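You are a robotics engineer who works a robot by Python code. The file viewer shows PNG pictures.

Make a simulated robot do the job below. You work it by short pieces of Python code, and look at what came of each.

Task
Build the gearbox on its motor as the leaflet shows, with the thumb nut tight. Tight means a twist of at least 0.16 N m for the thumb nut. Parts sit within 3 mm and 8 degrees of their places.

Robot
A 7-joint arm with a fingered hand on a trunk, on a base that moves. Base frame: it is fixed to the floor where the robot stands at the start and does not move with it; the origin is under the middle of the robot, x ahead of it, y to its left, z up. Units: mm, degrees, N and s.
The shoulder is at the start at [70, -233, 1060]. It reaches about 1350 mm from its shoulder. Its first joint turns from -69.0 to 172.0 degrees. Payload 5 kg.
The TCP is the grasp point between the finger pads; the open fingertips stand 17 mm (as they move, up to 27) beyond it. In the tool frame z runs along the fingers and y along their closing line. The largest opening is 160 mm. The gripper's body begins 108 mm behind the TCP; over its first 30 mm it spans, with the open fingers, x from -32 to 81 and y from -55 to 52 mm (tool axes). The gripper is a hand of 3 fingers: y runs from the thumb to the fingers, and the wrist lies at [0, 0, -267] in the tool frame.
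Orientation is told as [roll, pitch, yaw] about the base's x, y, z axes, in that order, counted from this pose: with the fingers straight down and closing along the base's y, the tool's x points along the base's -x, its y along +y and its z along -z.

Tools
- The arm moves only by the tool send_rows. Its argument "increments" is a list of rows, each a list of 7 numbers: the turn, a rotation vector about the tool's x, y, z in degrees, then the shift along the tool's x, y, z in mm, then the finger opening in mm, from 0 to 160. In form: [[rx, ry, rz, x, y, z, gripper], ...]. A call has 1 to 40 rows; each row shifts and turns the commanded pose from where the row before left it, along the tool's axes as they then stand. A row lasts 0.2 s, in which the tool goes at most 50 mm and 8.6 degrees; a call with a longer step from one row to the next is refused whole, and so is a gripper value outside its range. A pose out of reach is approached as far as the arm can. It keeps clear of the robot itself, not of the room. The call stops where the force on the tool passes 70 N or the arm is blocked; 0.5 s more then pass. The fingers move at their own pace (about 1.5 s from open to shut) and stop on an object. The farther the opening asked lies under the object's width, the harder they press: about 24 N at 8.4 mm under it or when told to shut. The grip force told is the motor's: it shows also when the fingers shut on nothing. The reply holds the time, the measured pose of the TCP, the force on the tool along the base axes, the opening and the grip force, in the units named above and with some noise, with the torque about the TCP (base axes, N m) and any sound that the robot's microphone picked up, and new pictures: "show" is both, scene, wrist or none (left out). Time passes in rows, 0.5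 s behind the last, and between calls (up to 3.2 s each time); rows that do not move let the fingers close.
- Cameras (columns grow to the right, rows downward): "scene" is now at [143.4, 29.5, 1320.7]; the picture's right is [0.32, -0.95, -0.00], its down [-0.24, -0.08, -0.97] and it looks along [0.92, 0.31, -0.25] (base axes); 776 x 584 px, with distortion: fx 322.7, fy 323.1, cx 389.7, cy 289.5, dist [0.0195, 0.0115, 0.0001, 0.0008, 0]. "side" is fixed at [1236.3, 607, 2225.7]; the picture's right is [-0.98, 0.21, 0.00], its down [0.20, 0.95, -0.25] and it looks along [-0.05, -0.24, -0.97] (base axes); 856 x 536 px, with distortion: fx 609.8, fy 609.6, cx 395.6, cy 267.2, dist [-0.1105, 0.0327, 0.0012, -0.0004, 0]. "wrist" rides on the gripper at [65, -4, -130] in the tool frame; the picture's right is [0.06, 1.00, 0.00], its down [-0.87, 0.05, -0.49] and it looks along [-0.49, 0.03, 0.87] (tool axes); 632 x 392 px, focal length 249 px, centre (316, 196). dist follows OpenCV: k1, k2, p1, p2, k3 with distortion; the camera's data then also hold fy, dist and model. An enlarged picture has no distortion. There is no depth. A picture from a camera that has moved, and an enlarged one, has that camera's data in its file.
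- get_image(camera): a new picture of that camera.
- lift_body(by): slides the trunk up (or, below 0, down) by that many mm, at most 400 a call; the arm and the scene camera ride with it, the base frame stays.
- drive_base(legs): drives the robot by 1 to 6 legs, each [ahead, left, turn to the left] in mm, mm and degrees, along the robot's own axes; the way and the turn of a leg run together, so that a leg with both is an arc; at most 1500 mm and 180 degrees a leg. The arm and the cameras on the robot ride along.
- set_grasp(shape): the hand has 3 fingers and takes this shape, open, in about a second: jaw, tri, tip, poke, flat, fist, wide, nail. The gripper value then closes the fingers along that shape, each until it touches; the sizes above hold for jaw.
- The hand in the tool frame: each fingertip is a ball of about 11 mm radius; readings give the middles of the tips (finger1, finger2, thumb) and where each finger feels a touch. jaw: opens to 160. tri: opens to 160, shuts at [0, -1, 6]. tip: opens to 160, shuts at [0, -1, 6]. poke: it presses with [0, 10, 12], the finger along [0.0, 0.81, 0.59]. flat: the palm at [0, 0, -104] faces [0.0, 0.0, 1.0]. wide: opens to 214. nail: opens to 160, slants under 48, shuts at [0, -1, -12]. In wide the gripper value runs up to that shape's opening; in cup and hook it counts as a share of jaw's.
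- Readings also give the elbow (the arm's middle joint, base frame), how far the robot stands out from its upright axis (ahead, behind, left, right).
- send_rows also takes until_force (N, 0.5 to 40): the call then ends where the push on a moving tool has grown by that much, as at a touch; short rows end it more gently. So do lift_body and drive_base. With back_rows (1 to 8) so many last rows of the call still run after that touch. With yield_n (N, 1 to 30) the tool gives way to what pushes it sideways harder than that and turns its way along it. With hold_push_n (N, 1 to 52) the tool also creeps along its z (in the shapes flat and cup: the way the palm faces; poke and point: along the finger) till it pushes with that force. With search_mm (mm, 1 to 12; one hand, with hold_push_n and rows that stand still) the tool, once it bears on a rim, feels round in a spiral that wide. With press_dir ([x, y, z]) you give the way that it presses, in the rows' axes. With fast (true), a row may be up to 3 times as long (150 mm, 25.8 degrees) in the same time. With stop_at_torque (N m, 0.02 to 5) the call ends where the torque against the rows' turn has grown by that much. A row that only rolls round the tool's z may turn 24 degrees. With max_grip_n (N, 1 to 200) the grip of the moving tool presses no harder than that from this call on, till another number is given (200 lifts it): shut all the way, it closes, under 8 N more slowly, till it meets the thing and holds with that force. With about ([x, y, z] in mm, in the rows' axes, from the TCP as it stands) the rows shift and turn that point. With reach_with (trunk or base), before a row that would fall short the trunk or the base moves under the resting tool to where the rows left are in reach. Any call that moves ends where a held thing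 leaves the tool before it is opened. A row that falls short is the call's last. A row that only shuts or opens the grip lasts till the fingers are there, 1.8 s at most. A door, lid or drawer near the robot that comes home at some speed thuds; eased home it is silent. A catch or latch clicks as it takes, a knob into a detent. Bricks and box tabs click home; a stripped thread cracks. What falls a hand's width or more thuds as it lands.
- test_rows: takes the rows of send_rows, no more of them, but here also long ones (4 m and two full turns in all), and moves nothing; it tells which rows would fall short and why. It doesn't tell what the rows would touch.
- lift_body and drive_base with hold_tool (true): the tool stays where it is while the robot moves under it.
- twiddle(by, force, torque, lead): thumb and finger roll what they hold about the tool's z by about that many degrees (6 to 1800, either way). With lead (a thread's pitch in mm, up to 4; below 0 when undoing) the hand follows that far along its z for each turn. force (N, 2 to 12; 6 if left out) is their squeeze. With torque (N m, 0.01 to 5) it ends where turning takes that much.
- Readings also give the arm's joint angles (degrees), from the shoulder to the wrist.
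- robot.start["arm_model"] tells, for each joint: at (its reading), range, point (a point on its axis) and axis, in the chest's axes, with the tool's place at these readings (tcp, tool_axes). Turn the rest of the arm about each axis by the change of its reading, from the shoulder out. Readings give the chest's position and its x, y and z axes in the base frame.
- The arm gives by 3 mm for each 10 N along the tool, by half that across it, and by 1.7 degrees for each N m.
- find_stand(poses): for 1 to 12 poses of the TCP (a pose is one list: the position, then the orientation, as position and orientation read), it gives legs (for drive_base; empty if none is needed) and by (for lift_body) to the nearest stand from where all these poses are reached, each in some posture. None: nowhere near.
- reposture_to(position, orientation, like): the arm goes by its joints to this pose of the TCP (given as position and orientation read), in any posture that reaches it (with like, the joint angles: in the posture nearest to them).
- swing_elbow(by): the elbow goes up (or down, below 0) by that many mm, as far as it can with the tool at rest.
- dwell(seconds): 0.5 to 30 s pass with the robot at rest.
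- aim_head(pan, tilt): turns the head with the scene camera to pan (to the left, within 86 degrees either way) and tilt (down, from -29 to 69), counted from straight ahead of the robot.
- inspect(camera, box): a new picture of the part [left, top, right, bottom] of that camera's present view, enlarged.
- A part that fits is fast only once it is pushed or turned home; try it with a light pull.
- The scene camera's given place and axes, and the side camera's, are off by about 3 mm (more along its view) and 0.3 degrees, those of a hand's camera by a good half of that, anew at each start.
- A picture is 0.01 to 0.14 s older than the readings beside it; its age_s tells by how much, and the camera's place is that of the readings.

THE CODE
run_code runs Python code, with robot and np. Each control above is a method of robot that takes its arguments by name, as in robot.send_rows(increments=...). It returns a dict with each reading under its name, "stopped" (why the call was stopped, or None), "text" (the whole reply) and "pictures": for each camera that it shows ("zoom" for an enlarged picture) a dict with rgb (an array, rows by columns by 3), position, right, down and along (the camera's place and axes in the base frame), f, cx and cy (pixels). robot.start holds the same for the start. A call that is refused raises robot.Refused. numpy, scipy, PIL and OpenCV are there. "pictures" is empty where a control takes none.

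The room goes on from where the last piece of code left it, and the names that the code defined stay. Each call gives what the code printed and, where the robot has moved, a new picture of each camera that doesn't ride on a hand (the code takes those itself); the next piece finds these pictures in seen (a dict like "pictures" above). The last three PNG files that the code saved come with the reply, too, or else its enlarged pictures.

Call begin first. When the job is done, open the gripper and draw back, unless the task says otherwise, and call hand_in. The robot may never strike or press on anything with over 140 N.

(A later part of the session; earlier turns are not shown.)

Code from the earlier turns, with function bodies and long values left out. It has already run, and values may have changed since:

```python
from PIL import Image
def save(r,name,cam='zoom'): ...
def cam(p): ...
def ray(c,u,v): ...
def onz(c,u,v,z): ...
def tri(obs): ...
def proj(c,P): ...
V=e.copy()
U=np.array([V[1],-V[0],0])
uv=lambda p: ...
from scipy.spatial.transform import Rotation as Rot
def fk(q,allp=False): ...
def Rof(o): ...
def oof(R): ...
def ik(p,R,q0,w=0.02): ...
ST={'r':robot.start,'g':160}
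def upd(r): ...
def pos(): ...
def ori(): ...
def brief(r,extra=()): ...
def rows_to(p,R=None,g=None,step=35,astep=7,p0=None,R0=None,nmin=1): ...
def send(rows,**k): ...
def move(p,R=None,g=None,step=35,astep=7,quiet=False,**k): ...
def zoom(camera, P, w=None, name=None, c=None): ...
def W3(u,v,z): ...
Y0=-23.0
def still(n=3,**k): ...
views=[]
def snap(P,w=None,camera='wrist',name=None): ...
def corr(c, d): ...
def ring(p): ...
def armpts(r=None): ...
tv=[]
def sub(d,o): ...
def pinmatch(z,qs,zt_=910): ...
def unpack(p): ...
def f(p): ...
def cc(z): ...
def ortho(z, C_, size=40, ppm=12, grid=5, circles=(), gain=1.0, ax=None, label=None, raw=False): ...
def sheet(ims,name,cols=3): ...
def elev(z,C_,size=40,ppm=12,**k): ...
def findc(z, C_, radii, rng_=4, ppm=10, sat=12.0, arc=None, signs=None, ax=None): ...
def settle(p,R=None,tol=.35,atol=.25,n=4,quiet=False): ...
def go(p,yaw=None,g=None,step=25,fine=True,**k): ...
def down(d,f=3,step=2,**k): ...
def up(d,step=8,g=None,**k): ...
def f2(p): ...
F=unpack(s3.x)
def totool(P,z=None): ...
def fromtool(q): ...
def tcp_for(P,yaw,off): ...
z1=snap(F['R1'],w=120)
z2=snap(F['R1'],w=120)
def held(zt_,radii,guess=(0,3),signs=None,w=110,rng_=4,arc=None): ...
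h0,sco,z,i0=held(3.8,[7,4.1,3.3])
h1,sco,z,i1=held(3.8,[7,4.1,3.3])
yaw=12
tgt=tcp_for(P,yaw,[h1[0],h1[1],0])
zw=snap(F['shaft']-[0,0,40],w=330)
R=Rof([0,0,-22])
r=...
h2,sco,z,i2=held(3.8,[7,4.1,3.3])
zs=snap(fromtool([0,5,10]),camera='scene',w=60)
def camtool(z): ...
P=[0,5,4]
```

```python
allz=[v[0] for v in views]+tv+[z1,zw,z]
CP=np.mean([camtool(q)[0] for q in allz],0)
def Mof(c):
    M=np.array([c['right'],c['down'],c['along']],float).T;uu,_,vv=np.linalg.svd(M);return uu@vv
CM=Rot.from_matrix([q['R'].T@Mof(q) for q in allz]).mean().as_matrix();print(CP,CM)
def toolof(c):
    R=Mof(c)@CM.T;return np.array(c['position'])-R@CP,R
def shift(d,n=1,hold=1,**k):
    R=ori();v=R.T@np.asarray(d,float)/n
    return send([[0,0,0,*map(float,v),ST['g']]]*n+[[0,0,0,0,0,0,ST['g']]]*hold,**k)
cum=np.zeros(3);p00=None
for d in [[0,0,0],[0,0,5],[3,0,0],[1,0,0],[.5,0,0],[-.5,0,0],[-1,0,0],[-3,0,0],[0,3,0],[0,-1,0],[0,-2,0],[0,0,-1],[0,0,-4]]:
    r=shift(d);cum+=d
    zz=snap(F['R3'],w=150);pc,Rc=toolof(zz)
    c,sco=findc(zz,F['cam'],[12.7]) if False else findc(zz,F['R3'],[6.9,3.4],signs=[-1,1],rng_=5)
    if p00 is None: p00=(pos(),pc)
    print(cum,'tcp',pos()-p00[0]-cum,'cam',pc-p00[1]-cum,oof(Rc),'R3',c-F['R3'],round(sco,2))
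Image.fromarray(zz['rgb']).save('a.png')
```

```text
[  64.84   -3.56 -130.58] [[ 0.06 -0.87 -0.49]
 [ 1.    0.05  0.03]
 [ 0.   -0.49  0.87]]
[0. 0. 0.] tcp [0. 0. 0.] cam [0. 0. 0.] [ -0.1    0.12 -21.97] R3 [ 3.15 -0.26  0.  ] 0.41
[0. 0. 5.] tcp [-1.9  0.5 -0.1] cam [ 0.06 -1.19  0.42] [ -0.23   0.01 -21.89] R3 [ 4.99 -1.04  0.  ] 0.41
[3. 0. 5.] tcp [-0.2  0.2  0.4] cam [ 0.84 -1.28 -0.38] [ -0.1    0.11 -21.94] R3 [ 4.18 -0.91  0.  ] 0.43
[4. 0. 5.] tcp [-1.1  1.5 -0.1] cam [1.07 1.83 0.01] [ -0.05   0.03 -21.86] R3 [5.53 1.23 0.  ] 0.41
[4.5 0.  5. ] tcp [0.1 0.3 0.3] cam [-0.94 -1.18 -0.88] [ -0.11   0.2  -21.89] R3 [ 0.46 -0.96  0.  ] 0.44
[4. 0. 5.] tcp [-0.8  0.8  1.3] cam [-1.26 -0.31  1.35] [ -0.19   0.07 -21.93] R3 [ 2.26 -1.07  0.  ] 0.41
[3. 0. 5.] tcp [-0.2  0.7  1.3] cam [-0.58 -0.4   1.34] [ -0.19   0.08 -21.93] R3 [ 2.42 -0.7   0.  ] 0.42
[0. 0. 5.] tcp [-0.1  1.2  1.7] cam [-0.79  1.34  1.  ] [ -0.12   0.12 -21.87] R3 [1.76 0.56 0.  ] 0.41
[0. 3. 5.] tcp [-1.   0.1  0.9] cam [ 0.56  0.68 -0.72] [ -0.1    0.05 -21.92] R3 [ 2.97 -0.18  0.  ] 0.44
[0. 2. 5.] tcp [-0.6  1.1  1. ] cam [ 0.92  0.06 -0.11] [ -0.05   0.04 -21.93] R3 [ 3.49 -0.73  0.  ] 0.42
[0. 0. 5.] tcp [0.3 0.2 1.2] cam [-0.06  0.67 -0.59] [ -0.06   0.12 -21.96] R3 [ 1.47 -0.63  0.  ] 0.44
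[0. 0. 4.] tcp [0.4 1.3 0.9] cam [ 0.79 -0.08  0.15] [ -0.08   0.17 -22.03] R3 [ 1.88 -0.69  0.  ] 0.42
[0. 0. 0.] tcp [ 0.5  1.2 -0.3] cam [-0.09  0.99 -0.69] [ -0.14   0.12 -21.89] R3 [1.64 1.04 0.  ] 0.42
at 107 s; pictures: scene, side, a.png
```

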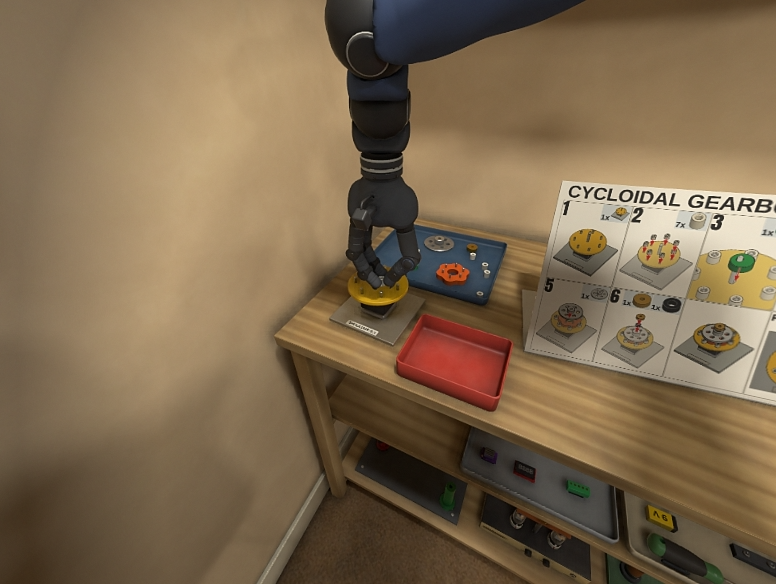

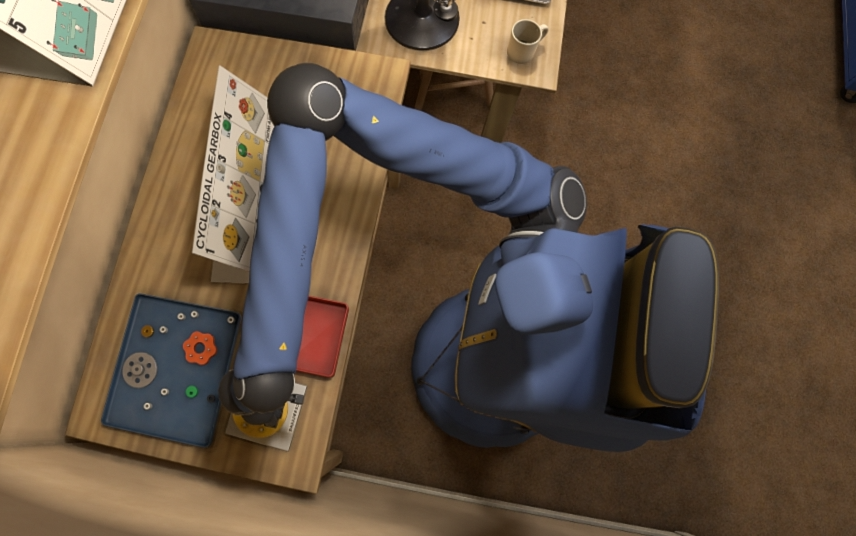

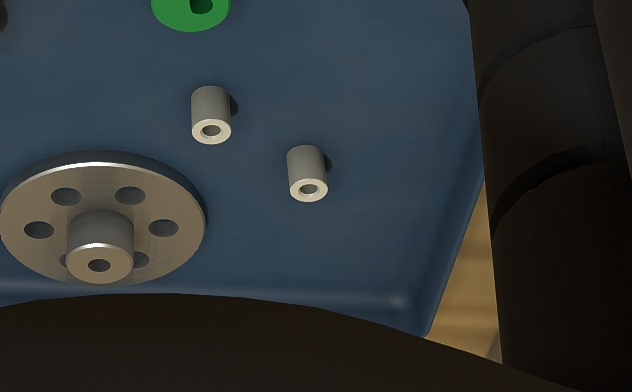

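```python
K=dict(p=pos(),R=ori(),P=np.eye(3)*1.0,vr=0.1**2,last=None,lastc=None)
CS=[(camtool(q)[0],q['R'].T@Mof(q)) for q in allz]
def pos(): return K['p'].copy()
def ori(): return K['R'].copy()
def kupd(p,R,sp=0.7,sr=0.07):
    G=K['P']@np.linalg.inv(K['P']+np.eye(3)*sp**2);K['p']=K['p']+G@(p-K['p']);K['P']=(np.eye(3)-G)@K['P']
    g=K['vr']/(K['vr']+sr**2);K['R']=K['R']@Rot.from_rotvec(g*Rot.from_matrix(K['R'].T@R).as_rotvec()).as_matrix();K['vr']*=1-g
def kread(r,force=False):
    p=np.array(r['position'],float);R=Rof(r['orientation'])
    if np.linalg.norm(p-K['p'])>4.5+3*np.sqrt(np.trace(K['P'])):
        print('  [filter reset]',p-K['p']);K['P']=np.eye(3)*25
    if np.degrees(Rot.from_matrix(K['R'].T@R).magnitude())>0.8: K['vr']=1.
    if force or K['last'] is None or np.linalg.norm(p-K['last'])>0.45: kupd(p,R)
    K['last']=p
def kloose(sp=3,sr=1):
    K['P']=K['P']+np.eye(3)*sp**2;K['vr']+=sr**2
def send(rows,**k):
    r=robot.send_rows(increments=rows,**k);ST['r']=r;ST['g']=rows[-1][6]
    p0=K['p'].copy();L=0;Aa=0;ab=np.array(k.get('about',[0,0,0]),float)
    for w in rows:
        c=K['p']+K['R']@ab+K['R']@np.array(w[3:6]);K['R']=K['R']@Rot.from_rotvec(np.radians(w[:3])).as_matrix();K['p']=c-K['R']@ab
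        L+=np.linalg.norm(w[3:6]);Aa+=np.linalg.norm(w[:3])
    K['P']=K['P']+np.eye(3)*(0.002*min(L,5)+0.0006*L+0.001*Aa);K['vr']+=(2e-5*L+1e-4*Aa)
    force=False
    if r['stopped']:
        d=K['p']-p0;n=np.linalg.norm(d);force=True
        if n>0 and Aa<1e-6:
            d/=n;K['p']=K['p']+d*((np.array(r['position'])-K['p'])@d);K['P']=K['P']+np.outer(d,d)*100
        else: kloose(10,10)
    if any(x in k for x in ('hold_push_n','yield_n','search_mm')): kloose(10,1);force=True
    kread(r,force);return r
def other(r,sp=0.5):
    ST['r']=r;kloose(sp,.1);kread(r);return r
def snap(P,w=None,camera='wrist',name=None):
    global CP,CM
    c=robot.get_image(camera=camera)['pictures'][camera]
    z=zoom(camera,P,w=w,name=name,c=c);z['camera']=camera
    if camera=='wrist':
        pc=np.array(z['position'],float)
        if K['lastc'] is None or np.linalg.norm(pc-K['lastc'])>0.45:
            CS.append((Rof(ST['r']['orientation']).T@(pc-ST['r']['position']),Rof(ST['r']['orientation']).T@Mof(z)))
            kupd(*toolof(z))
        K['lastc']=pc
        z['given']=(pc,Mof(z))
        z['position']=K['p']+K['R']@CP;z['right'],z['down'],z['along']=(K['R']@CM).T
    z['tcp']=pos();z['R']=ori();return z
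def go(p,yaw=None,g=None,step=25,fine=True,R=None):
    if R is None: R=ori() if yaw is None else Rof([0,0,yaw])
    rows=rows_to(p,R,g,step,8)
    rows=rows+[[0,0,0,0,0,0,rows[-1][6]]]
    while rows:
        r=send(rows[:40]);rows=rows[40:]
        if r['stopped']: brief(r);raise RuntimeError(r['stopped'])
    if fine and (np.linalg.norm(pos()-p)>.2 or np.degrees(Rot.from_matrix(ori().T@R).magnitude())>.12):
        r=send(rows_to(p,R)+[[0,0,0,0,0,0,ST['g']]])
    return r
for d in [[0,0,2],[0,0,2],[0,0,2],[0,0,2],[0,0,2]]:
    shift(d);z=snap(pos(),w=110)
print(pos(),oof(ori()),np.sqrt(np.diag(K['P'])))
print(np.mean([c[0] for c in CS],0)-CP)
h2,sco,z,i2=held(3.8,[7,4.1,3.3],guess=(0,5));print(h2,sco)
yaw=12;P=F['p3']
tg=tcp_for(P,yaw,[-28,3,26]);go(tg,yaw)
z=snap(P,w=110);c,sco=findc(z,P,[1.8,3.0],rng_=3);print(c-P,sco)
z2=snap(F['shaft']-[0,0,30],w=300)
sheet([i2,ortho(z,P,size=30,gain=1.4),z2['rgb']],'a.png')
```

```text
[1473.98  510.1   951.73] [ -0.08   0.15 -21.91] [0.23 0.23 0.23]
[-0.01  0.06 -0.12]
[-0.6  6.4  3.8] 0.29670289216912354
[ 1.22 -0.19  0.  ] 0.09404596753724942
at 113 s; pictures: scene, side, a.png
```

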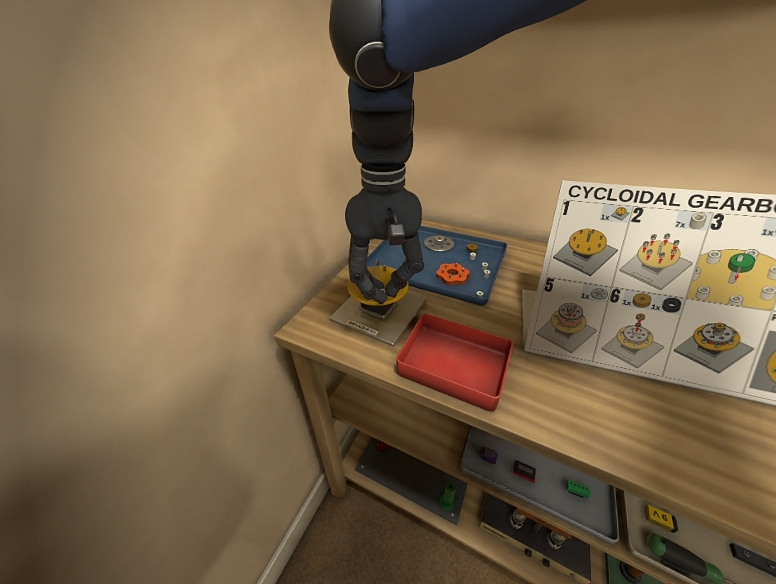

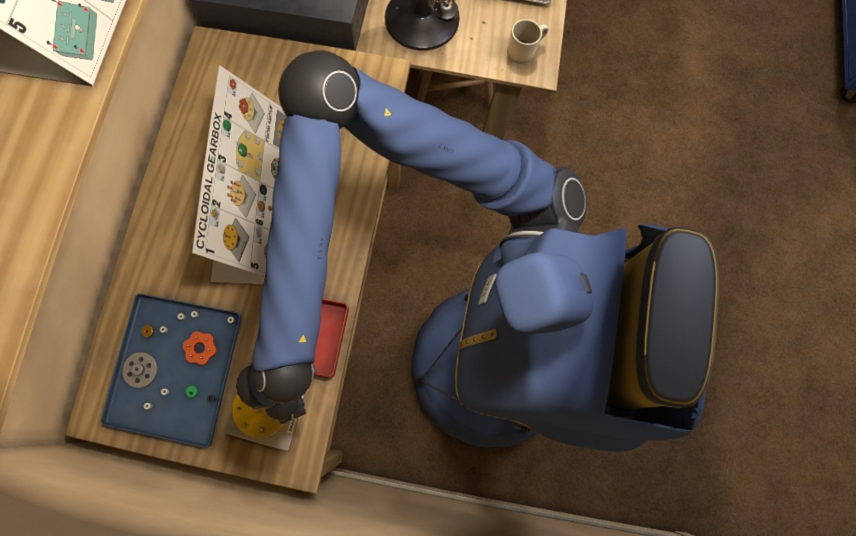

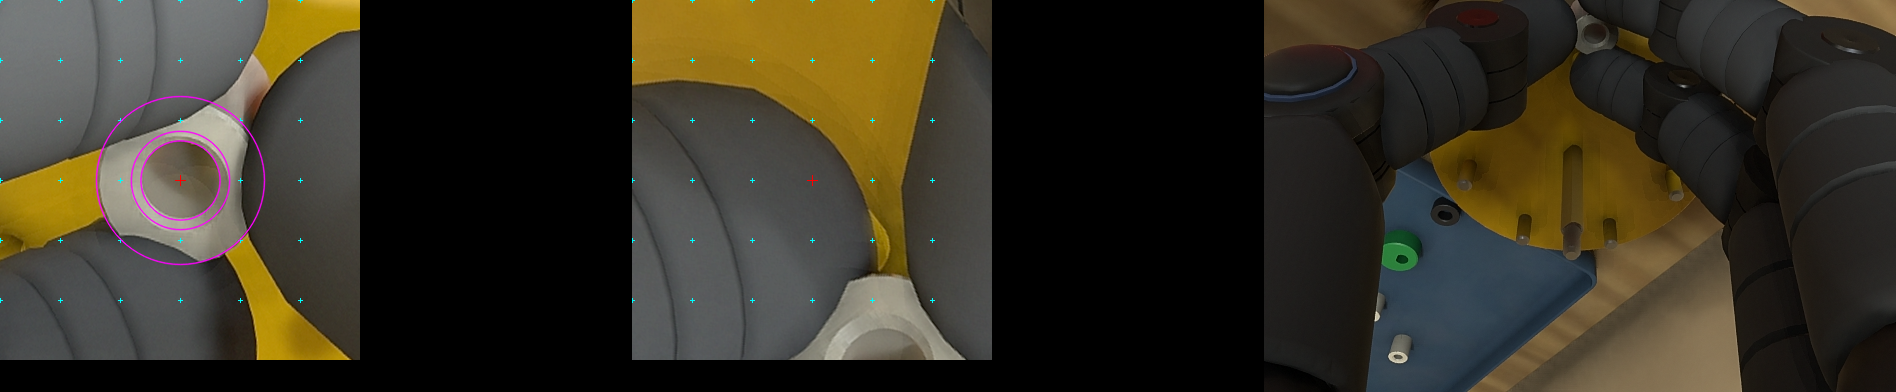

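```python
tg=tcp_for(P,yaw,[-42,-4,26]);go(tg,yaw)
z=snap(P,w=110);c,sco=findc(z,P,[1.8],rng_=2);print(c-P,sco)
i1=ortho(z,P,size=20,ppm=24,gain=1.4,grid=2,circles=[(0,0,1.8)])
tg=tcp_for(P,yaw,[-32,-16,26]);go(tg,yaw)
z=snap(P,w=110);c,sco=findc(z,P,[1.8],rng_=2);print(c-P,sco)
i2=ortho(z,P,size=20,ppm=24,gain=1.4,grid=2,circles=[(0,0,1.8)])
i3=ortho(z,P-[0,0,14],size=20,ppm=24,gain=1.4,grid=2,circles=[(0,0,3)])
sheet([i1,i2,i3],'a.png')
```

```text
[-1.8   0.11  0.  ] 0.27272780180830025
[-0.69  1.71  0.  ] 0.16593265191200932
at 115 s; pictures: scene, side, a.png
```

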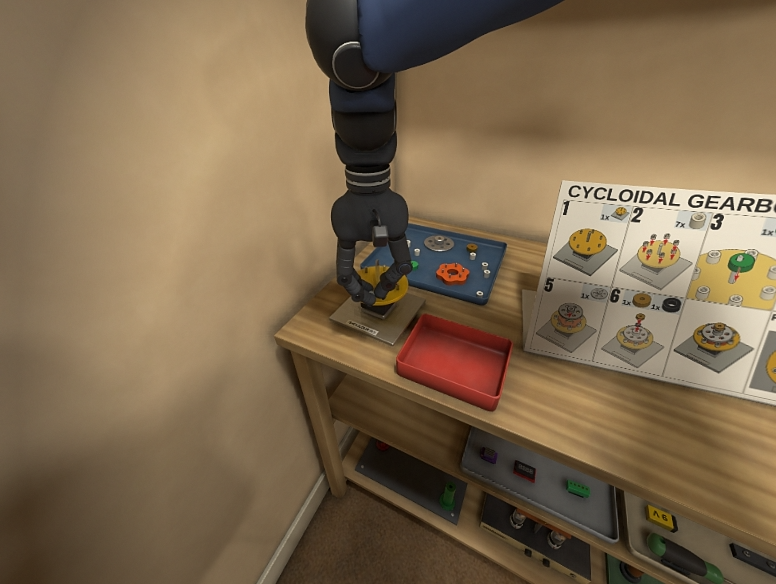

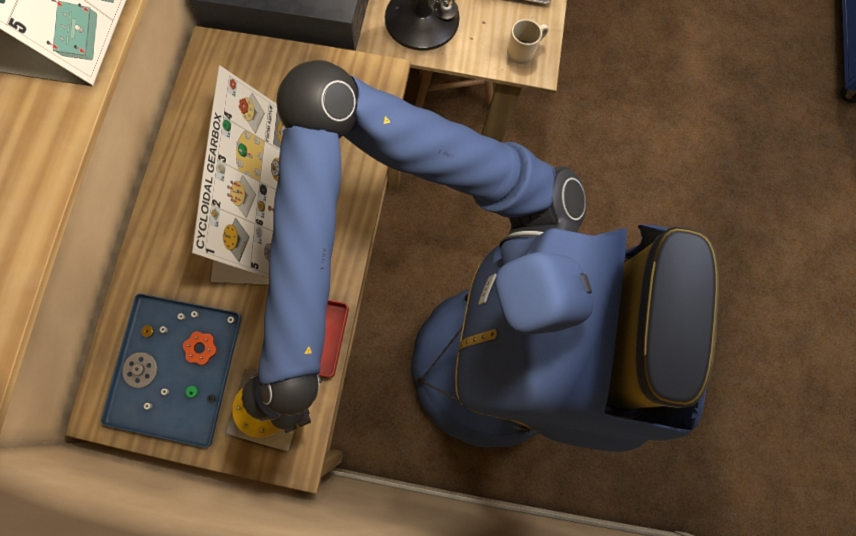

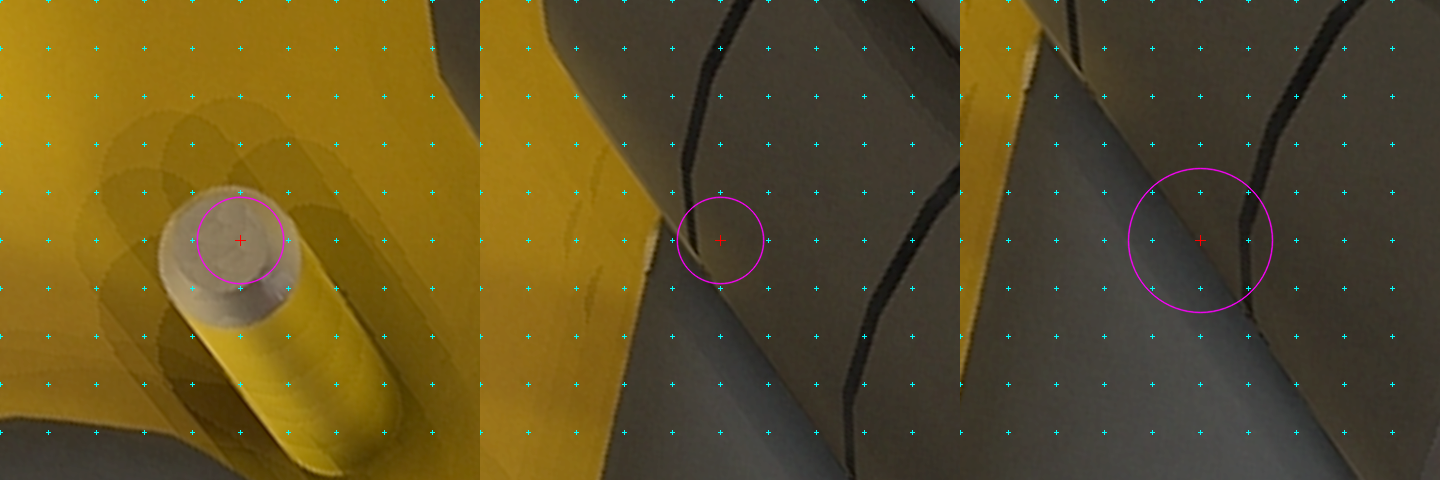

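```python
Pp=P+0.7*V-0.15*U
tg=tcp_for(Pp,yaw,[-0.4,6.3,17.8+3]);go(tg+[0,0,5],yaw);go(tg,yaw)
z0=pos()[2]
r=down(21,f=2.5,step=1); brief(r,['touch']); print(pos(),z0-pos()[2])
r=still(3); brief(r,['mean force','touch'])
h,sco,z,i2=held(3.8,[7,4.1,3.3],guess=(0,5));print(h,sco)
zs=snap(P,camera='scene',w=70)
sheet([i2,zs['rgb']],'a.png')
```

```text
time_s=121.3 | position=[1475.4, 511.0, 914.9] | orientation=[-0.2, -0.1, 11.9] | contact_force=[0.1, 0.7, 0.3] | torque=[0.02, -0.02, -0.04] | opening=0.3 | gripper_force=5.8 | stopped=stopped in row 20: the force on the tool changed by as much as was asked; the commanded pose now lies on the row's line, as far along as the tool got | touch=[[6.7, 6.0, 4.0], [-7.5, 5.7, 5.9], [0.5, -1.3, 5.0]]
[1475.47  510.66  914.9 ] 16.62475233348721
time_s=122.0 | position=[1475.2, 511.0, 915.0] | orientation=[-0.2, -0.1, 11.9] | contact_force=[0.4, -0.1, -0.5] | torque=[0.0, -0.01, -0.05] | opening=0.1 | gripper_force=3.9 | stopped=None | mean force=[0.08, 0.4, -0.19] | touch=[[6.3, 5.7, 6.4], [-7.3, 7.0, 6.2], [-0.6, -1.2, 5.3]]
[-1.05  6.47  4.15] 0.33569514427523084
at 122 s; pictures: scene, side, a.png
```

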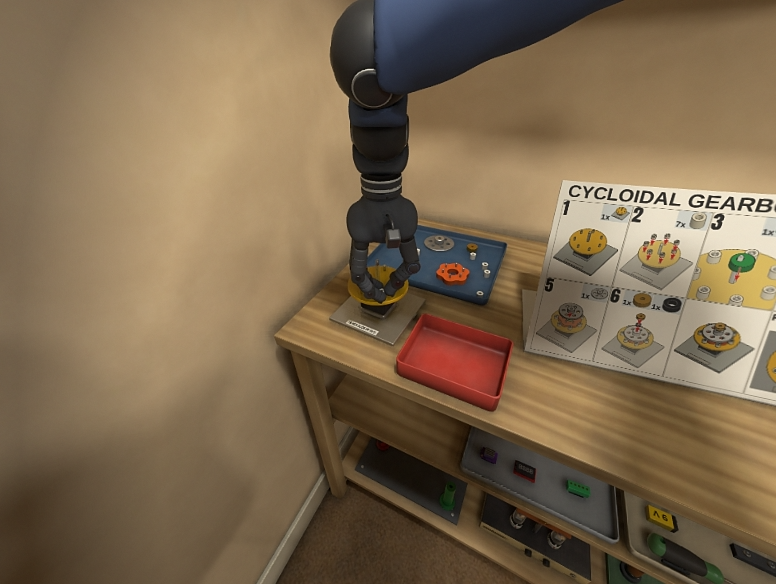

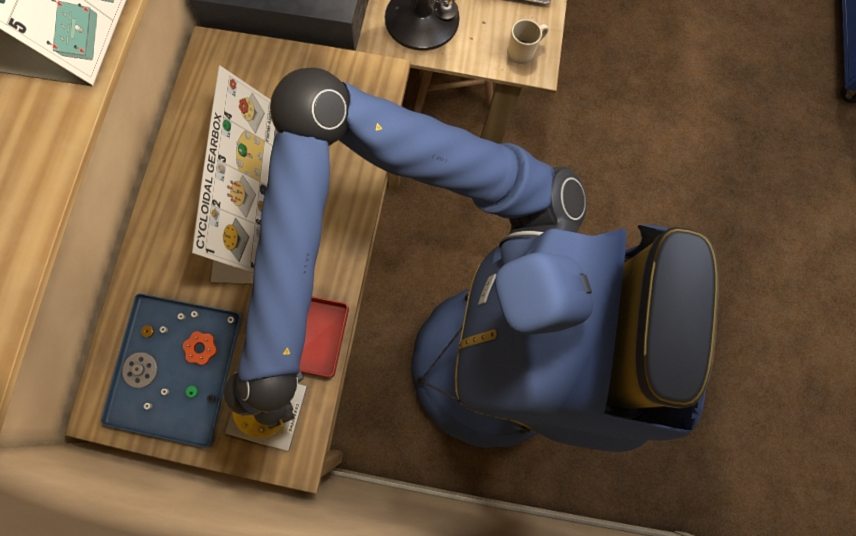

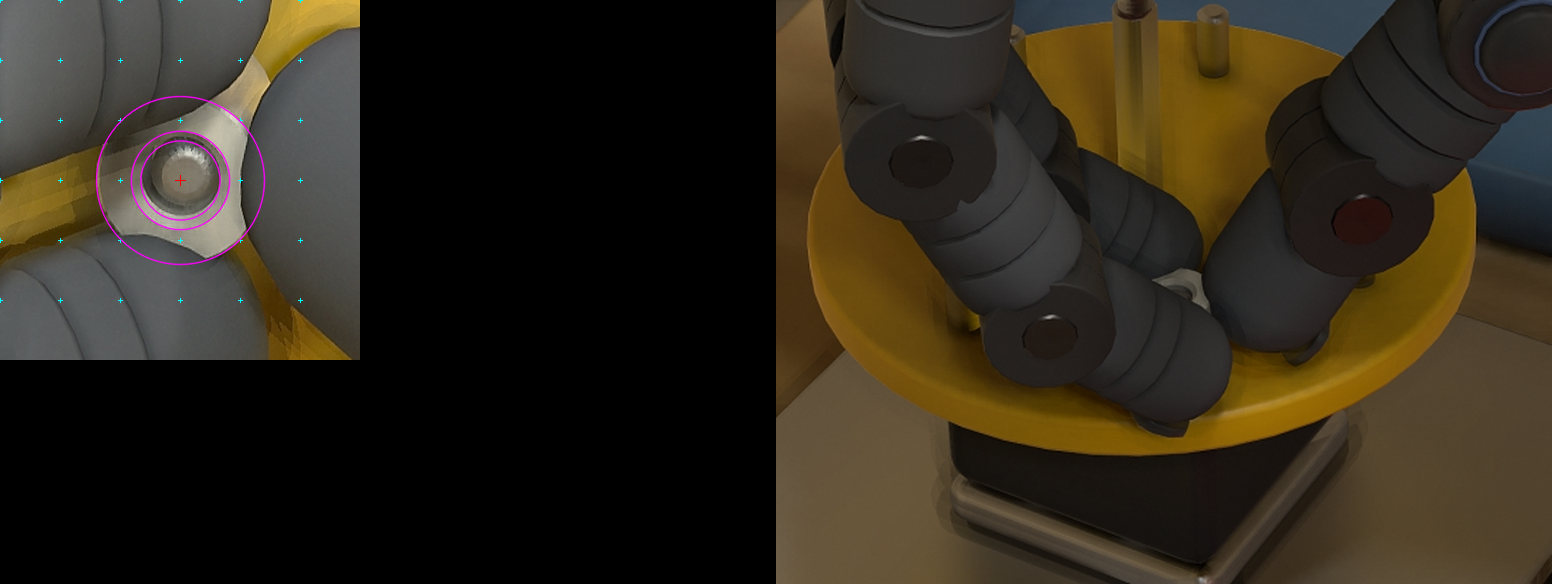

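```python
def held(zt_,radii,guess=(0,5),signs=None,w=110,rng_=4,arc=None):
    z=snap(fromtool([guess[0],guess[1],zt_]),w=w);R=ori();P=fromtool([guess[0],guess[1],zt_])
    c,sco=findc(z,P,radii,signs=signs,rng_=rng_,arc=arc,ax=(-R[:,1],-R[:,0]))
    return totool(c),sco,z,ortho(z,c,size=max(30,2*max(radii)+10),ppm=12,circles=[(0,0,r_) for r_ in radii],ax=(-R[:,1],-R[:,0]),gain=1.4)
def grip(g,n=2,**k): return send([[0,0,0,0,0,0,g]]*n,**k)
def findroller(P,w=110):
    z=snap(P,w=w);c,sco=findc(z,P,[6.9,3.35],signs=[-1,0],rng_=4);return c,sco,z
r=grip(18); brief(r,['touch'])
up(16,step=4);r=still(1)
c,sco,z=findroller(F['p3']);print('seated roller',c-F['p3'],sco);ia=ortho(z,c,size=30,circles=[(0,0,7)],gain=1.3)
SAFE=985
def travel(p,yaw,g=None):
    p0=pos()
    if p0[2]<SAFE-1: go([p0[0],p0[1],SAFE],fine=False,g=None)
    go([p[0],p[1],SAFE],yaw,g=g,fine=False,step=35)
    return go(p,yaw,g=g)
def pick_roller(name,yaw,g=22,gf=6):
    P=F[name]
    travel(tcp_for(P,yaw,[0,4,30]),yaw,g)
    c,sco,z=findroller(P);print(name,'seen',c-P,round(sco,2));i0=ortho(z,c,size=30,circles=[(0,0,7)],gain=1.3)
    assert sco>.3 and np.linalg.norm(c-P)<3
    t=tcp_for(c,yaw,[0,4.5,0]);t[2]=847
    rows=rows_to(t,Rof([0,0,yaw]),step=4);r=send(rows,until_force=3)
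    assert not r['stopped'],r['text']
    r=down(8,f=2,step=1);print('floor at tcp z',pos()[2],r.get('touch'))
    assert pos()[2]<844
    r=grip(0,1,max_grip_n=gf);r=still(3);print('grip',r['opening'],r['gripper_force'],r.get('touch'))
    up(24,step=6);r=still(1)
    h,sco,z,i1=held(3.8,[6.9,3.9,3.3]);print('held',h,round(sco,2),r.get('touch'))
    return h,[i0,i1]
h,ims=pick_roller('R2',Y0)
sheet([ia]+ims,'a.png')
```

```text
time_s=123.2 | position=[1475.3, 510.9, 915.1] | orientation=[-0.2, -0.1, 11.9] | contact_force=[0.5, 0.0, -0.1] | torque=[0.01, 0.04, -0.02] | opening=18.2 | gripper_force=0.1 | stopped=None | touch=[None, None, [5.2, -23.3, 18.5]]
seated roller [-0.38  1.14  0.  ] 0.4848650980993503
R2 seen [-0.01  0.22  0.  ] 0.55
floor at tcp z 843.2 [None, None, [-3.0, -26.1, 18.6]]
grip 0.4 6.2 [[7.0, 8.3, 5.5], [-6.5, 6.9, 5.5], [-0.9, -0.3, 5.4]]
held [-0.1  6.7  3.8] 0.3 [[7.7, 8.3, 5.6], [-7.1, 5.6, 5.6], [0.1, -0.6, 5.4]]
at 138 s; pictures: scene, side, a.png
```

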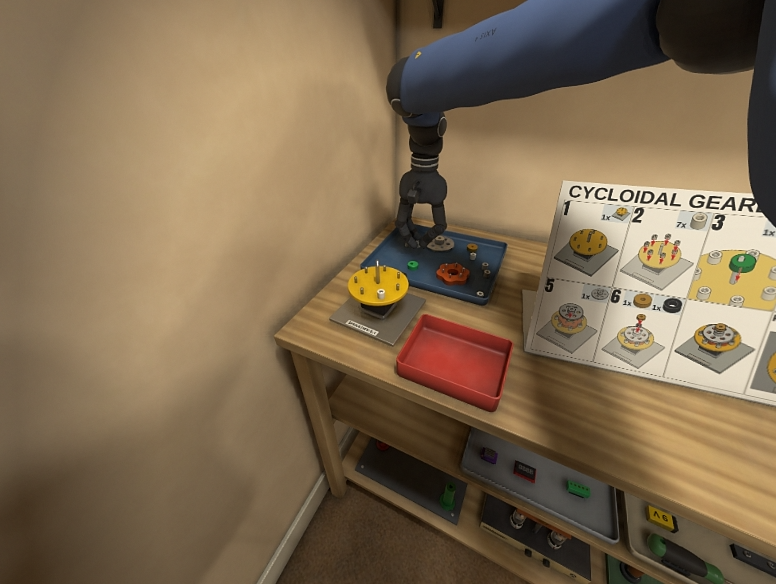

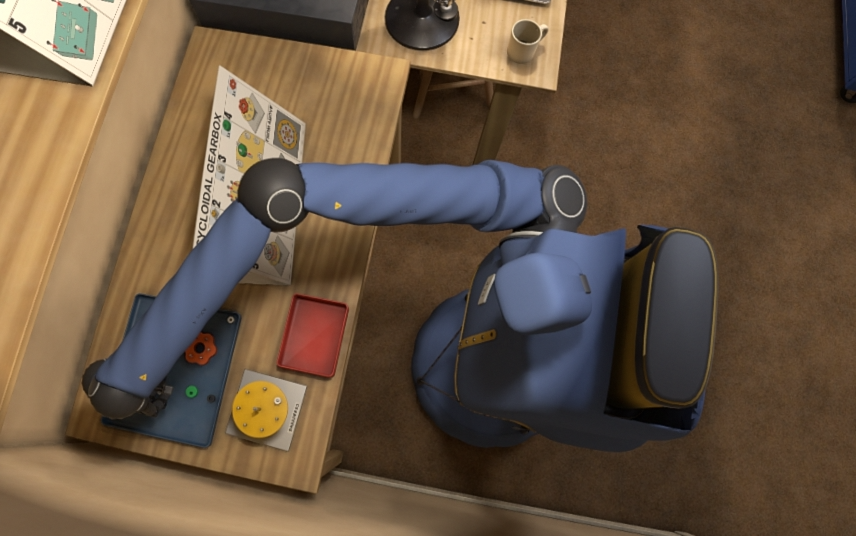

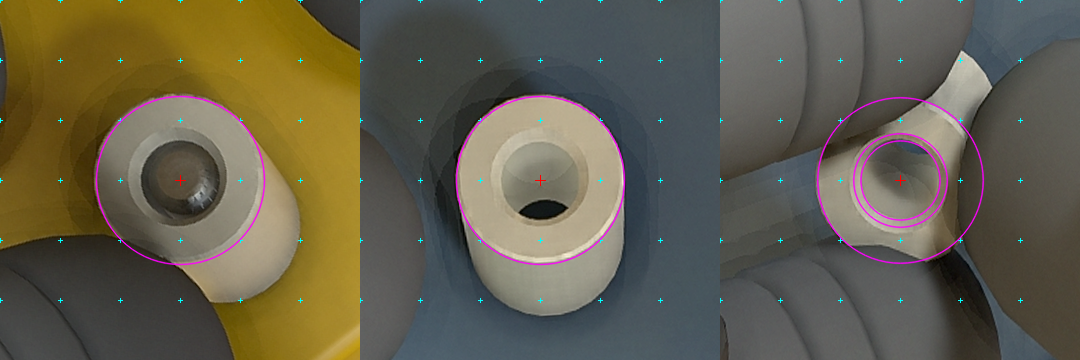

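```python
def findpin(z,P): 
    c,sco=findc(z,P-[0,0,1.2],[2.95],rng_=2.2,ppm=12);return c+[0,0,1.2],sco
yaw=-39
travel(tcp_for(F['shaft'],yaw,[-62,-4,0])*[1,1,0]+[0,0,945],yaw)
ims=[]
for k in ['p0','p1','p2','p5','p6']:
    z=snap(F[k],w=105);c,sco=findpin(z,F[k]);print(k,c-F[k],round(sco,2));ims.append(ortho(z,c-[0,0,1.2],size=16,ppm=20,grid=0,circles=[(0,0,3)],gain=1.4,label=k))
go(tcp_for(F['p2'],yaw,[-42,-4,26]),yaw)
k='p2';z=snap(F[k],w=105);c,sco=findpin(z,F[k]);print(k,c-F[k],round(sco,2));ims.append(ortho(z,c-[0,0,1.2],size=16,ppm=20,grid=0,circles=[(0,0,3)],gain=1.4,label=k))
h,sco,z,i1=held(3.8,[6.9,3.9,3.3]);print('held',h,round(sco,2));ims.append(i1)
sheet(ims,'a.png',4)
```

```text
p0 [ 0.69 -0.93  0.  ] 0.31
p1 [-1.92  0.18  0.  ] 0.12
p2 [1.92 1.54 0.  ] 0.04
p5 [ 0.42 -1.36  0.  ] 0.53
p6 [ 0.55 -1.05  0.  ] 0.55
p2 [ 0.77 -0.96  0.  ] 0.64
held [-0.6  7.   3.8] 0.24
at 144 s; pictures: scene, side, a.png
```

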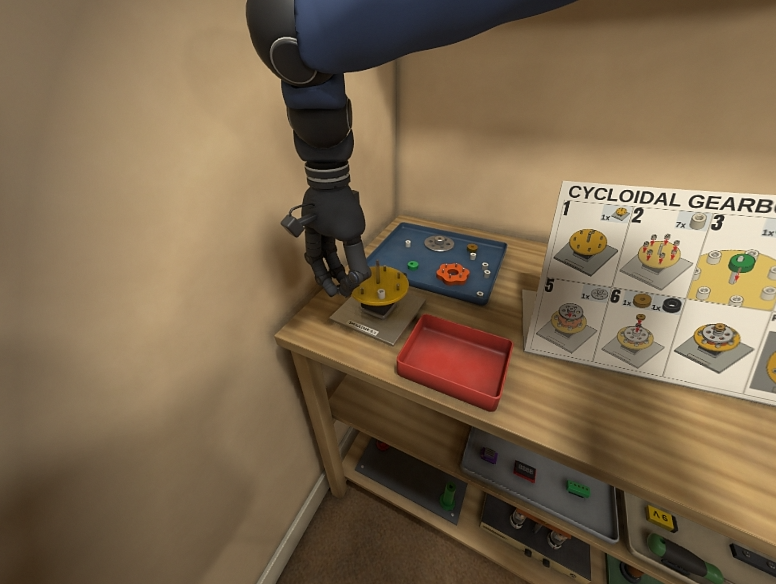

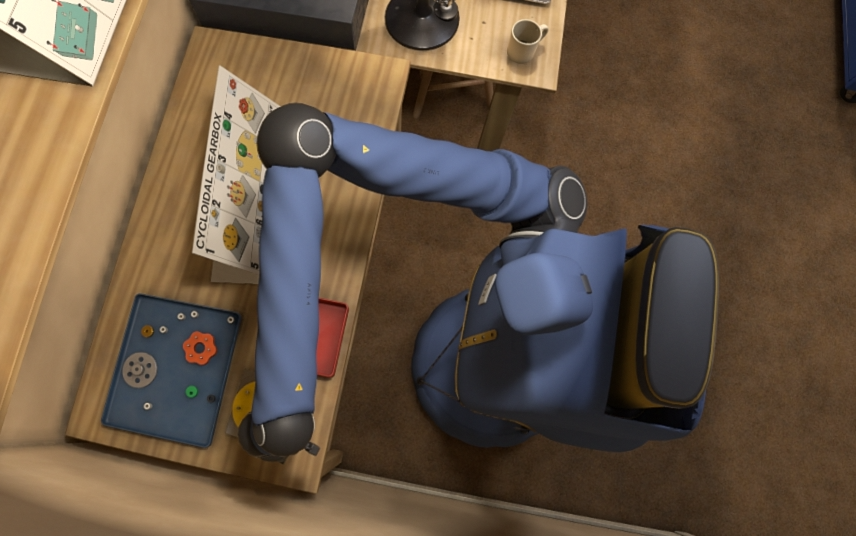

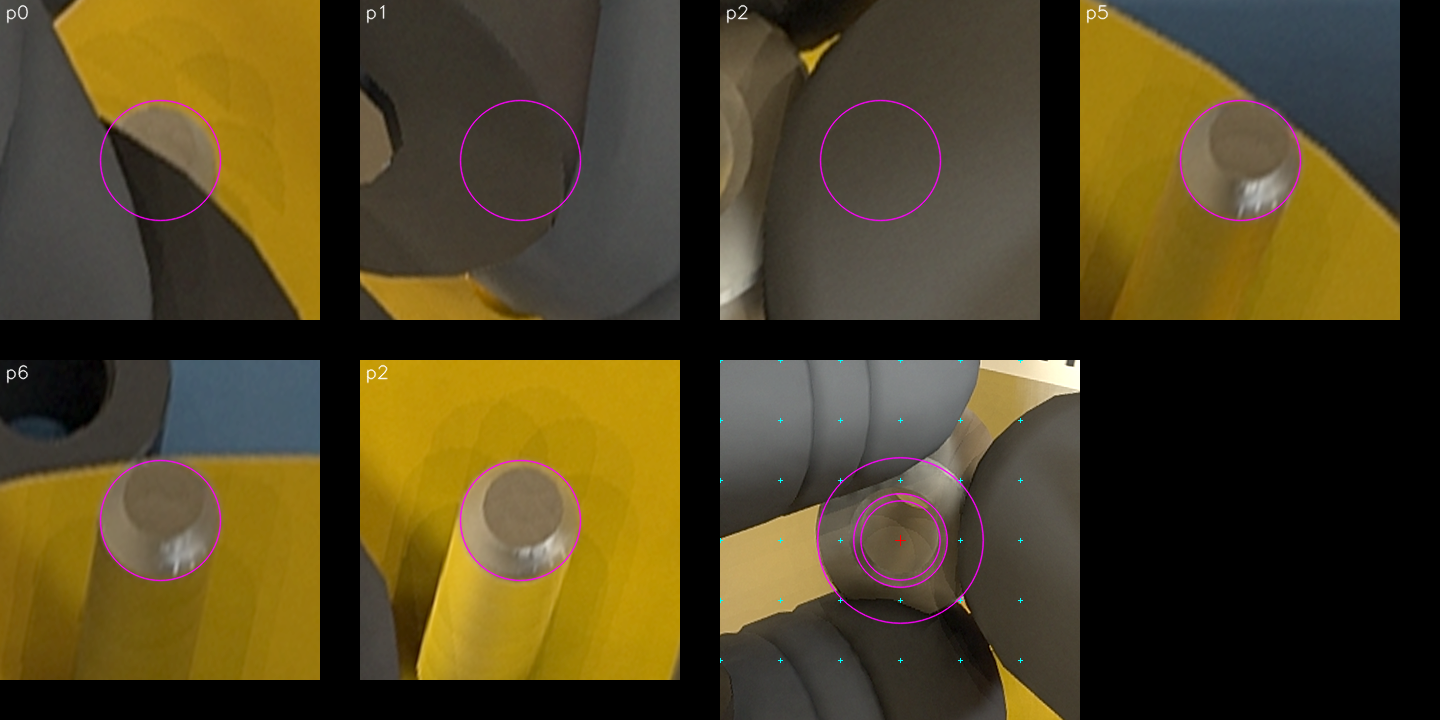

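```python
def put_roller(Pp,yaw,h,k):
    tg=tcp_for(Pp,yaw,[h[0],h[1],18+2.5]);go(tg+[0,0,5],yaw,fine=False);go(tg,yaw)
    z0=pos()[2]
    r=down(21,f=2.5,step=1);d=z0-pos()[2];print('went down',round(d,1),'tcp z',pos()[2],r['contact_force'],r['stopped'] is not None)
    r=still(3);print(r['mean force'],r.get('touch'))
    hh,sco,z,i2=held(3.8,[6.9,3.9,3.3]);print('held',hh)
    if d<14: return False,[i2]
    grip(18);up(16,step=4);still(1)
    c,sco,z=findroller(F[k]);print('seated roller',c-F[k],round(sco,2));ia=ortho(z,c,size=30,circles=[(0,0,7)],gain=1.3,label=k)
    return True,[i2,ia]
ok,ims=put_roller(c,yaw,[-0.4,6.7],'p2')
if ok:
    h,i2=pick_roller('R3',Y0);ims+=i2
sheet(ims,'a.png',4)
```

```text
went down 17.6 tcp z 913.5 [0.9, 0.4, 0.5] True
[0.55, -0.17, 0.16] [[6.6, 6.9, 5.8], [-6.6, 7.9, 6.0], [0.5, -0.2, 4.0]]
held [-0.3  7.3  3.8]
seated roller [-0.12 -0.28  0.  ] 0.6
  [filter reset] [-32.98   7.95   1.6 ]
R3 seen [0.13 0.05 0.  ] 0.51
floor at tcp z 843.4 [None, None, [0.5, -25.3, 19.1]]
grip 0.0 5.5 [[6.3, 8.3, 6.2], [-7.2, 6.8, 6.6], [-0.1, 0.2, 5.5]]
held [0.2 7.4 3.8] 0.27 [[7.4, 7.6, 6.0], [-7.0, 6.9, 6.5], [-0.5, -0.6, 5.2]]
at 167 s; pictures: scene, side, a.png
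```

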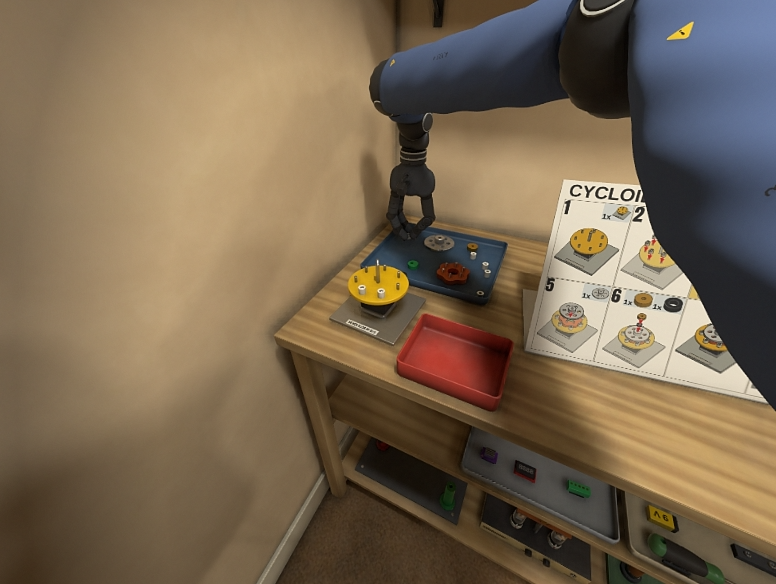

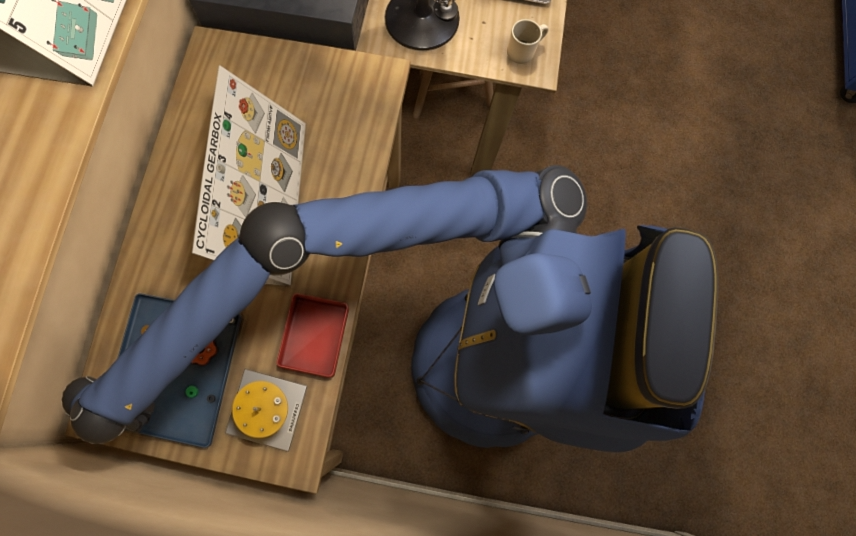

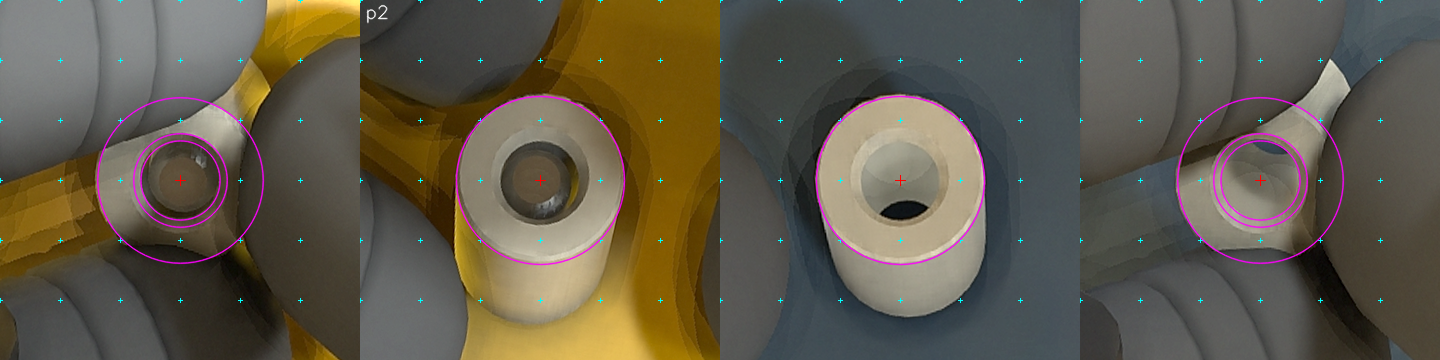

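```python
print(ST['r']['text']);print(armpts())
p=pos();t=robot.test_rows(increments=rows_to([p[0],p[1],985],step=15));print(t['text'])
t=robot.test_rows(increments=rows_to([p[0],p[1],900],step=15));print(t['text'])
z=snap(W3(1420,1100,1400),camera='scene',w=300,name='a.png')
```

```text
time_s: 167.4
position: [1779.0, 459.8, 866.0]
orientation: [-0.1, 0.0, -23.1]
contact_force: [0.4, -0.4, 0.1]
mean force: [-0.06, 0.57, -0.23]
torque: [-0.04, 0.0, -0.01]
opening: 0.0
gripper_force: 5.9
shape: tip
fingertips: [[14.6, 10.0, 6.2], [-15.0, 6.8, 5.8], [-0.4, -8.4, 3.7]]
touch: [[7.4, 7.6, 6.0], [-7.0, 6.9, 6.5], [-0.5, -0.6, 5.2]]
joint angles: [117.7, -21.9, -125.0, 51.5, -69.0, 47.5, 73.9]
elbow: [1360.7, 288.3, 1276.8]
joints allow a turn about the tool's z of: [110.0, -40.0]
trunk travel left (down, up): [-447.0, 493.0]
robot x, y, heading: [873.9, 494.2, -23.6]
stands out: [906.0, 280.0, 410.0, 323.0]
chest position: [877.0, 491.5, 1057.3]
chest axes: [[0.9176, -0.3974, -0.0051], [0.3974, 0.9176, -0.0004], [0.0048, -0.0017, 1.0]]
head pan, tilt: [26.1, 38.0]
[[1141.66  798.38 1274.85]
 [1383.51 1140.84 1200.37]
 [1450.67 1121.55 1137.18]
 [1450.99 1121.33 1082.18]]
would fall short: row 5, 8 (row 5: the arm would meet the robot's body; short by 11.0 mm and 0.0 degrees; the last pose is in reach with the trunk moved by 100.0 mm; with reach_with the robot looks for a place from which the rows are in reach)
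fingertips at the last pose, as now bent (base frame): [[1769.0, 476.0, 980.0], [1795.0, 461.0, 980.0], [1775.0, 453.0, 982.0]]
every row is in reach
fingertips at the last pose, as now bent (base frame): [[1769.0, 476.0, 895.0], [1795.0, 461.0, 895.0], [1775.0, 453.0, 897.0]]
at 167 s; pictures: scene, side, a.png
```

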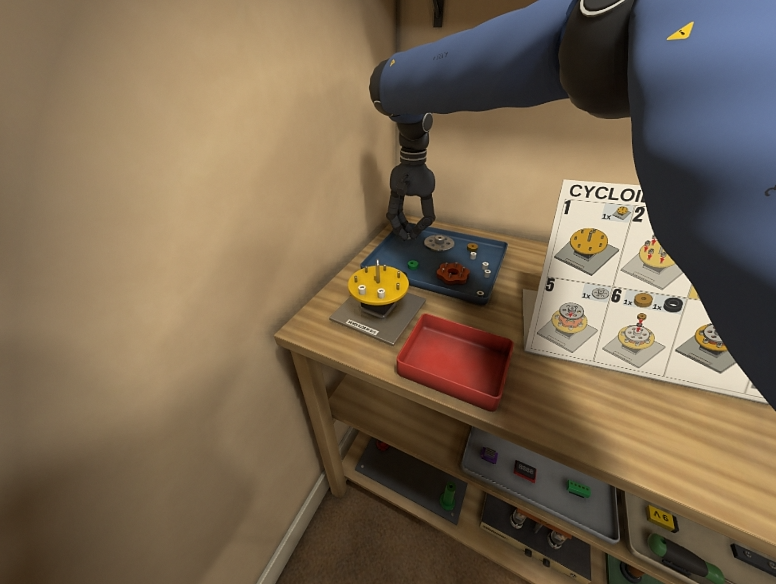

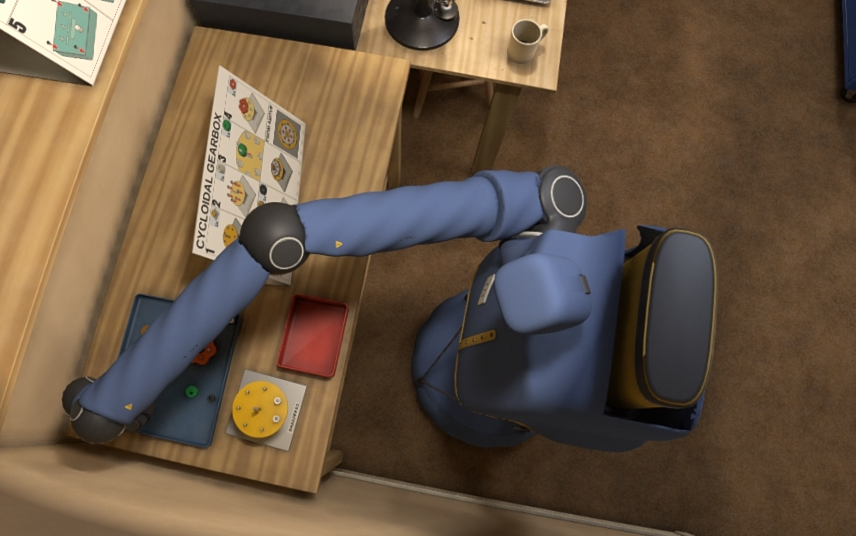

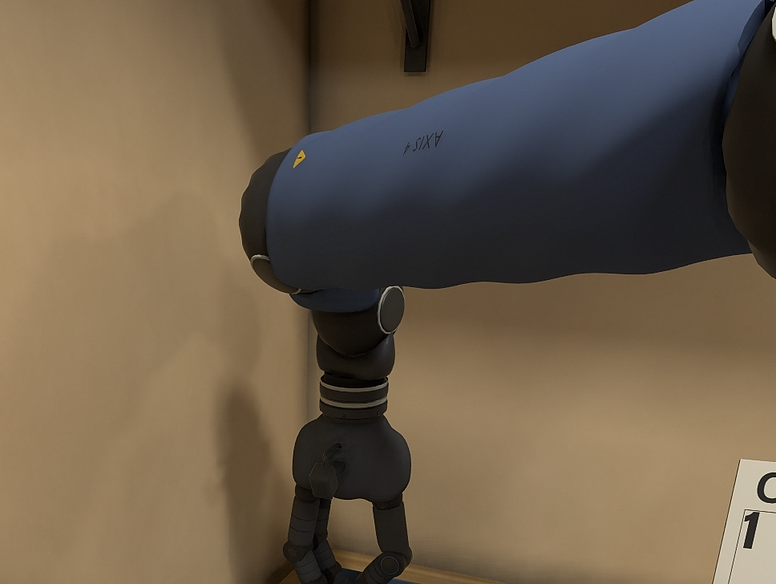

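```python
def hz(p): 
    return float(np.interp(p@U,[1320,1400],[985,905])) if p@V>1000 else float(np.interp(p@U,[1270,1340],[985,905]))
def travel(p,yaw,g=None,extra=0):
    p=np.asarray(p,float);p0=pos();R0=ori();R=Rof([0,0,yaw])
    g0=ST['g'];g=g0 if g is None else g
    rows=[];pc,Rc=p0,R0
    def seg(q,Rq,gg,step=30):
        nonlocal rows,pc,Rc
        rows+=rows_to(q,Rq,gg,step,8,p0=pc,R0=Rc);pc,Rc=np.array(q,float),Rq
    if p0[2]<hz(p0)+extra: seg([p0[0],p0[1],hz(p0)+extra],R0,g0,20);rows.append([0,0,0,0,0,0,g0])
    rv=Rot.from_matrix(R0.T@R).as_rotvec()
    n=int(max(1,np.ceil(np.linalg.norm((p-p0)[:2])/28),np.ceil(np.degrees(np.linalg.norm(rv))/8)))
    for i in range(1,n+1):
        q=p0+(p-p0)*i/n;q[2]=hz(q)+extra;seg(q,R0@Rot.from_rotvec(rv*i/n).as_matrix(),g,45)
    rows.append([0,0,0,0,0,0,g])
    while rows:
        t=robot.test_rows(increments=rows[:40])
        assert 'every row is in reach' in t['text'],t['text']
        r=send(rows[:40]);rows=rows[40:]
        if r['stopped']: brief(r);raise RuntimeError(r['stopped'])
    return go(p,yaw,g=g,step=20)
def place_roller(k,yaw):
    travel(tcp_for(F[k],yaw,[14,-12,27]),yaw)
    h,sco,z,i1=held(3.8,[6.9,3.9,3.3]);print('held',h,round(sco,2))
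    z=snap(F[k],w=105);c,sco=findpin(z,F[k]);print(k,c-F[k],round(sco,2));i0=ortho(z,c-[0,0,1.2],size=18,ppm=20,grid=0,circles=[(0,0,3)],gain=1.4,label=k)
    if sco<.3 or np.linalg.norm(c-F[k])>2 or np.linalg.norm(h[:2]-[-.3,6.8])>1.5: return False,[i0,i1]
    ok,ims=put_roller(c,yaw,h,k)
    return ok,[i0,i1]+ims
ok,ims=place_roller('p4',55)
sheet(ims,'a.png',4)
zz=zoom('side',W3(1440,930,839),w=120,name='b.png')
```

```text
held [0.1 7.7 3.8] 0.27
p4 [-0.53  0.68  0.  ] 0.72
went down 17.3 tcp z 913.9 [-1.4, -0.1, 0.8] True
[-0.27, 0.21, 0.23] [[7.8, 8.6, 6.7], [-7.1, 7.7, 4.5], [0.3, 0.9, 5.1]]
held [0.  8.1 3.8]
seated roller [-1.05  1.1   0.  ] 0.49
at 182 s; pictures: scene, side, a.png, b.png
```

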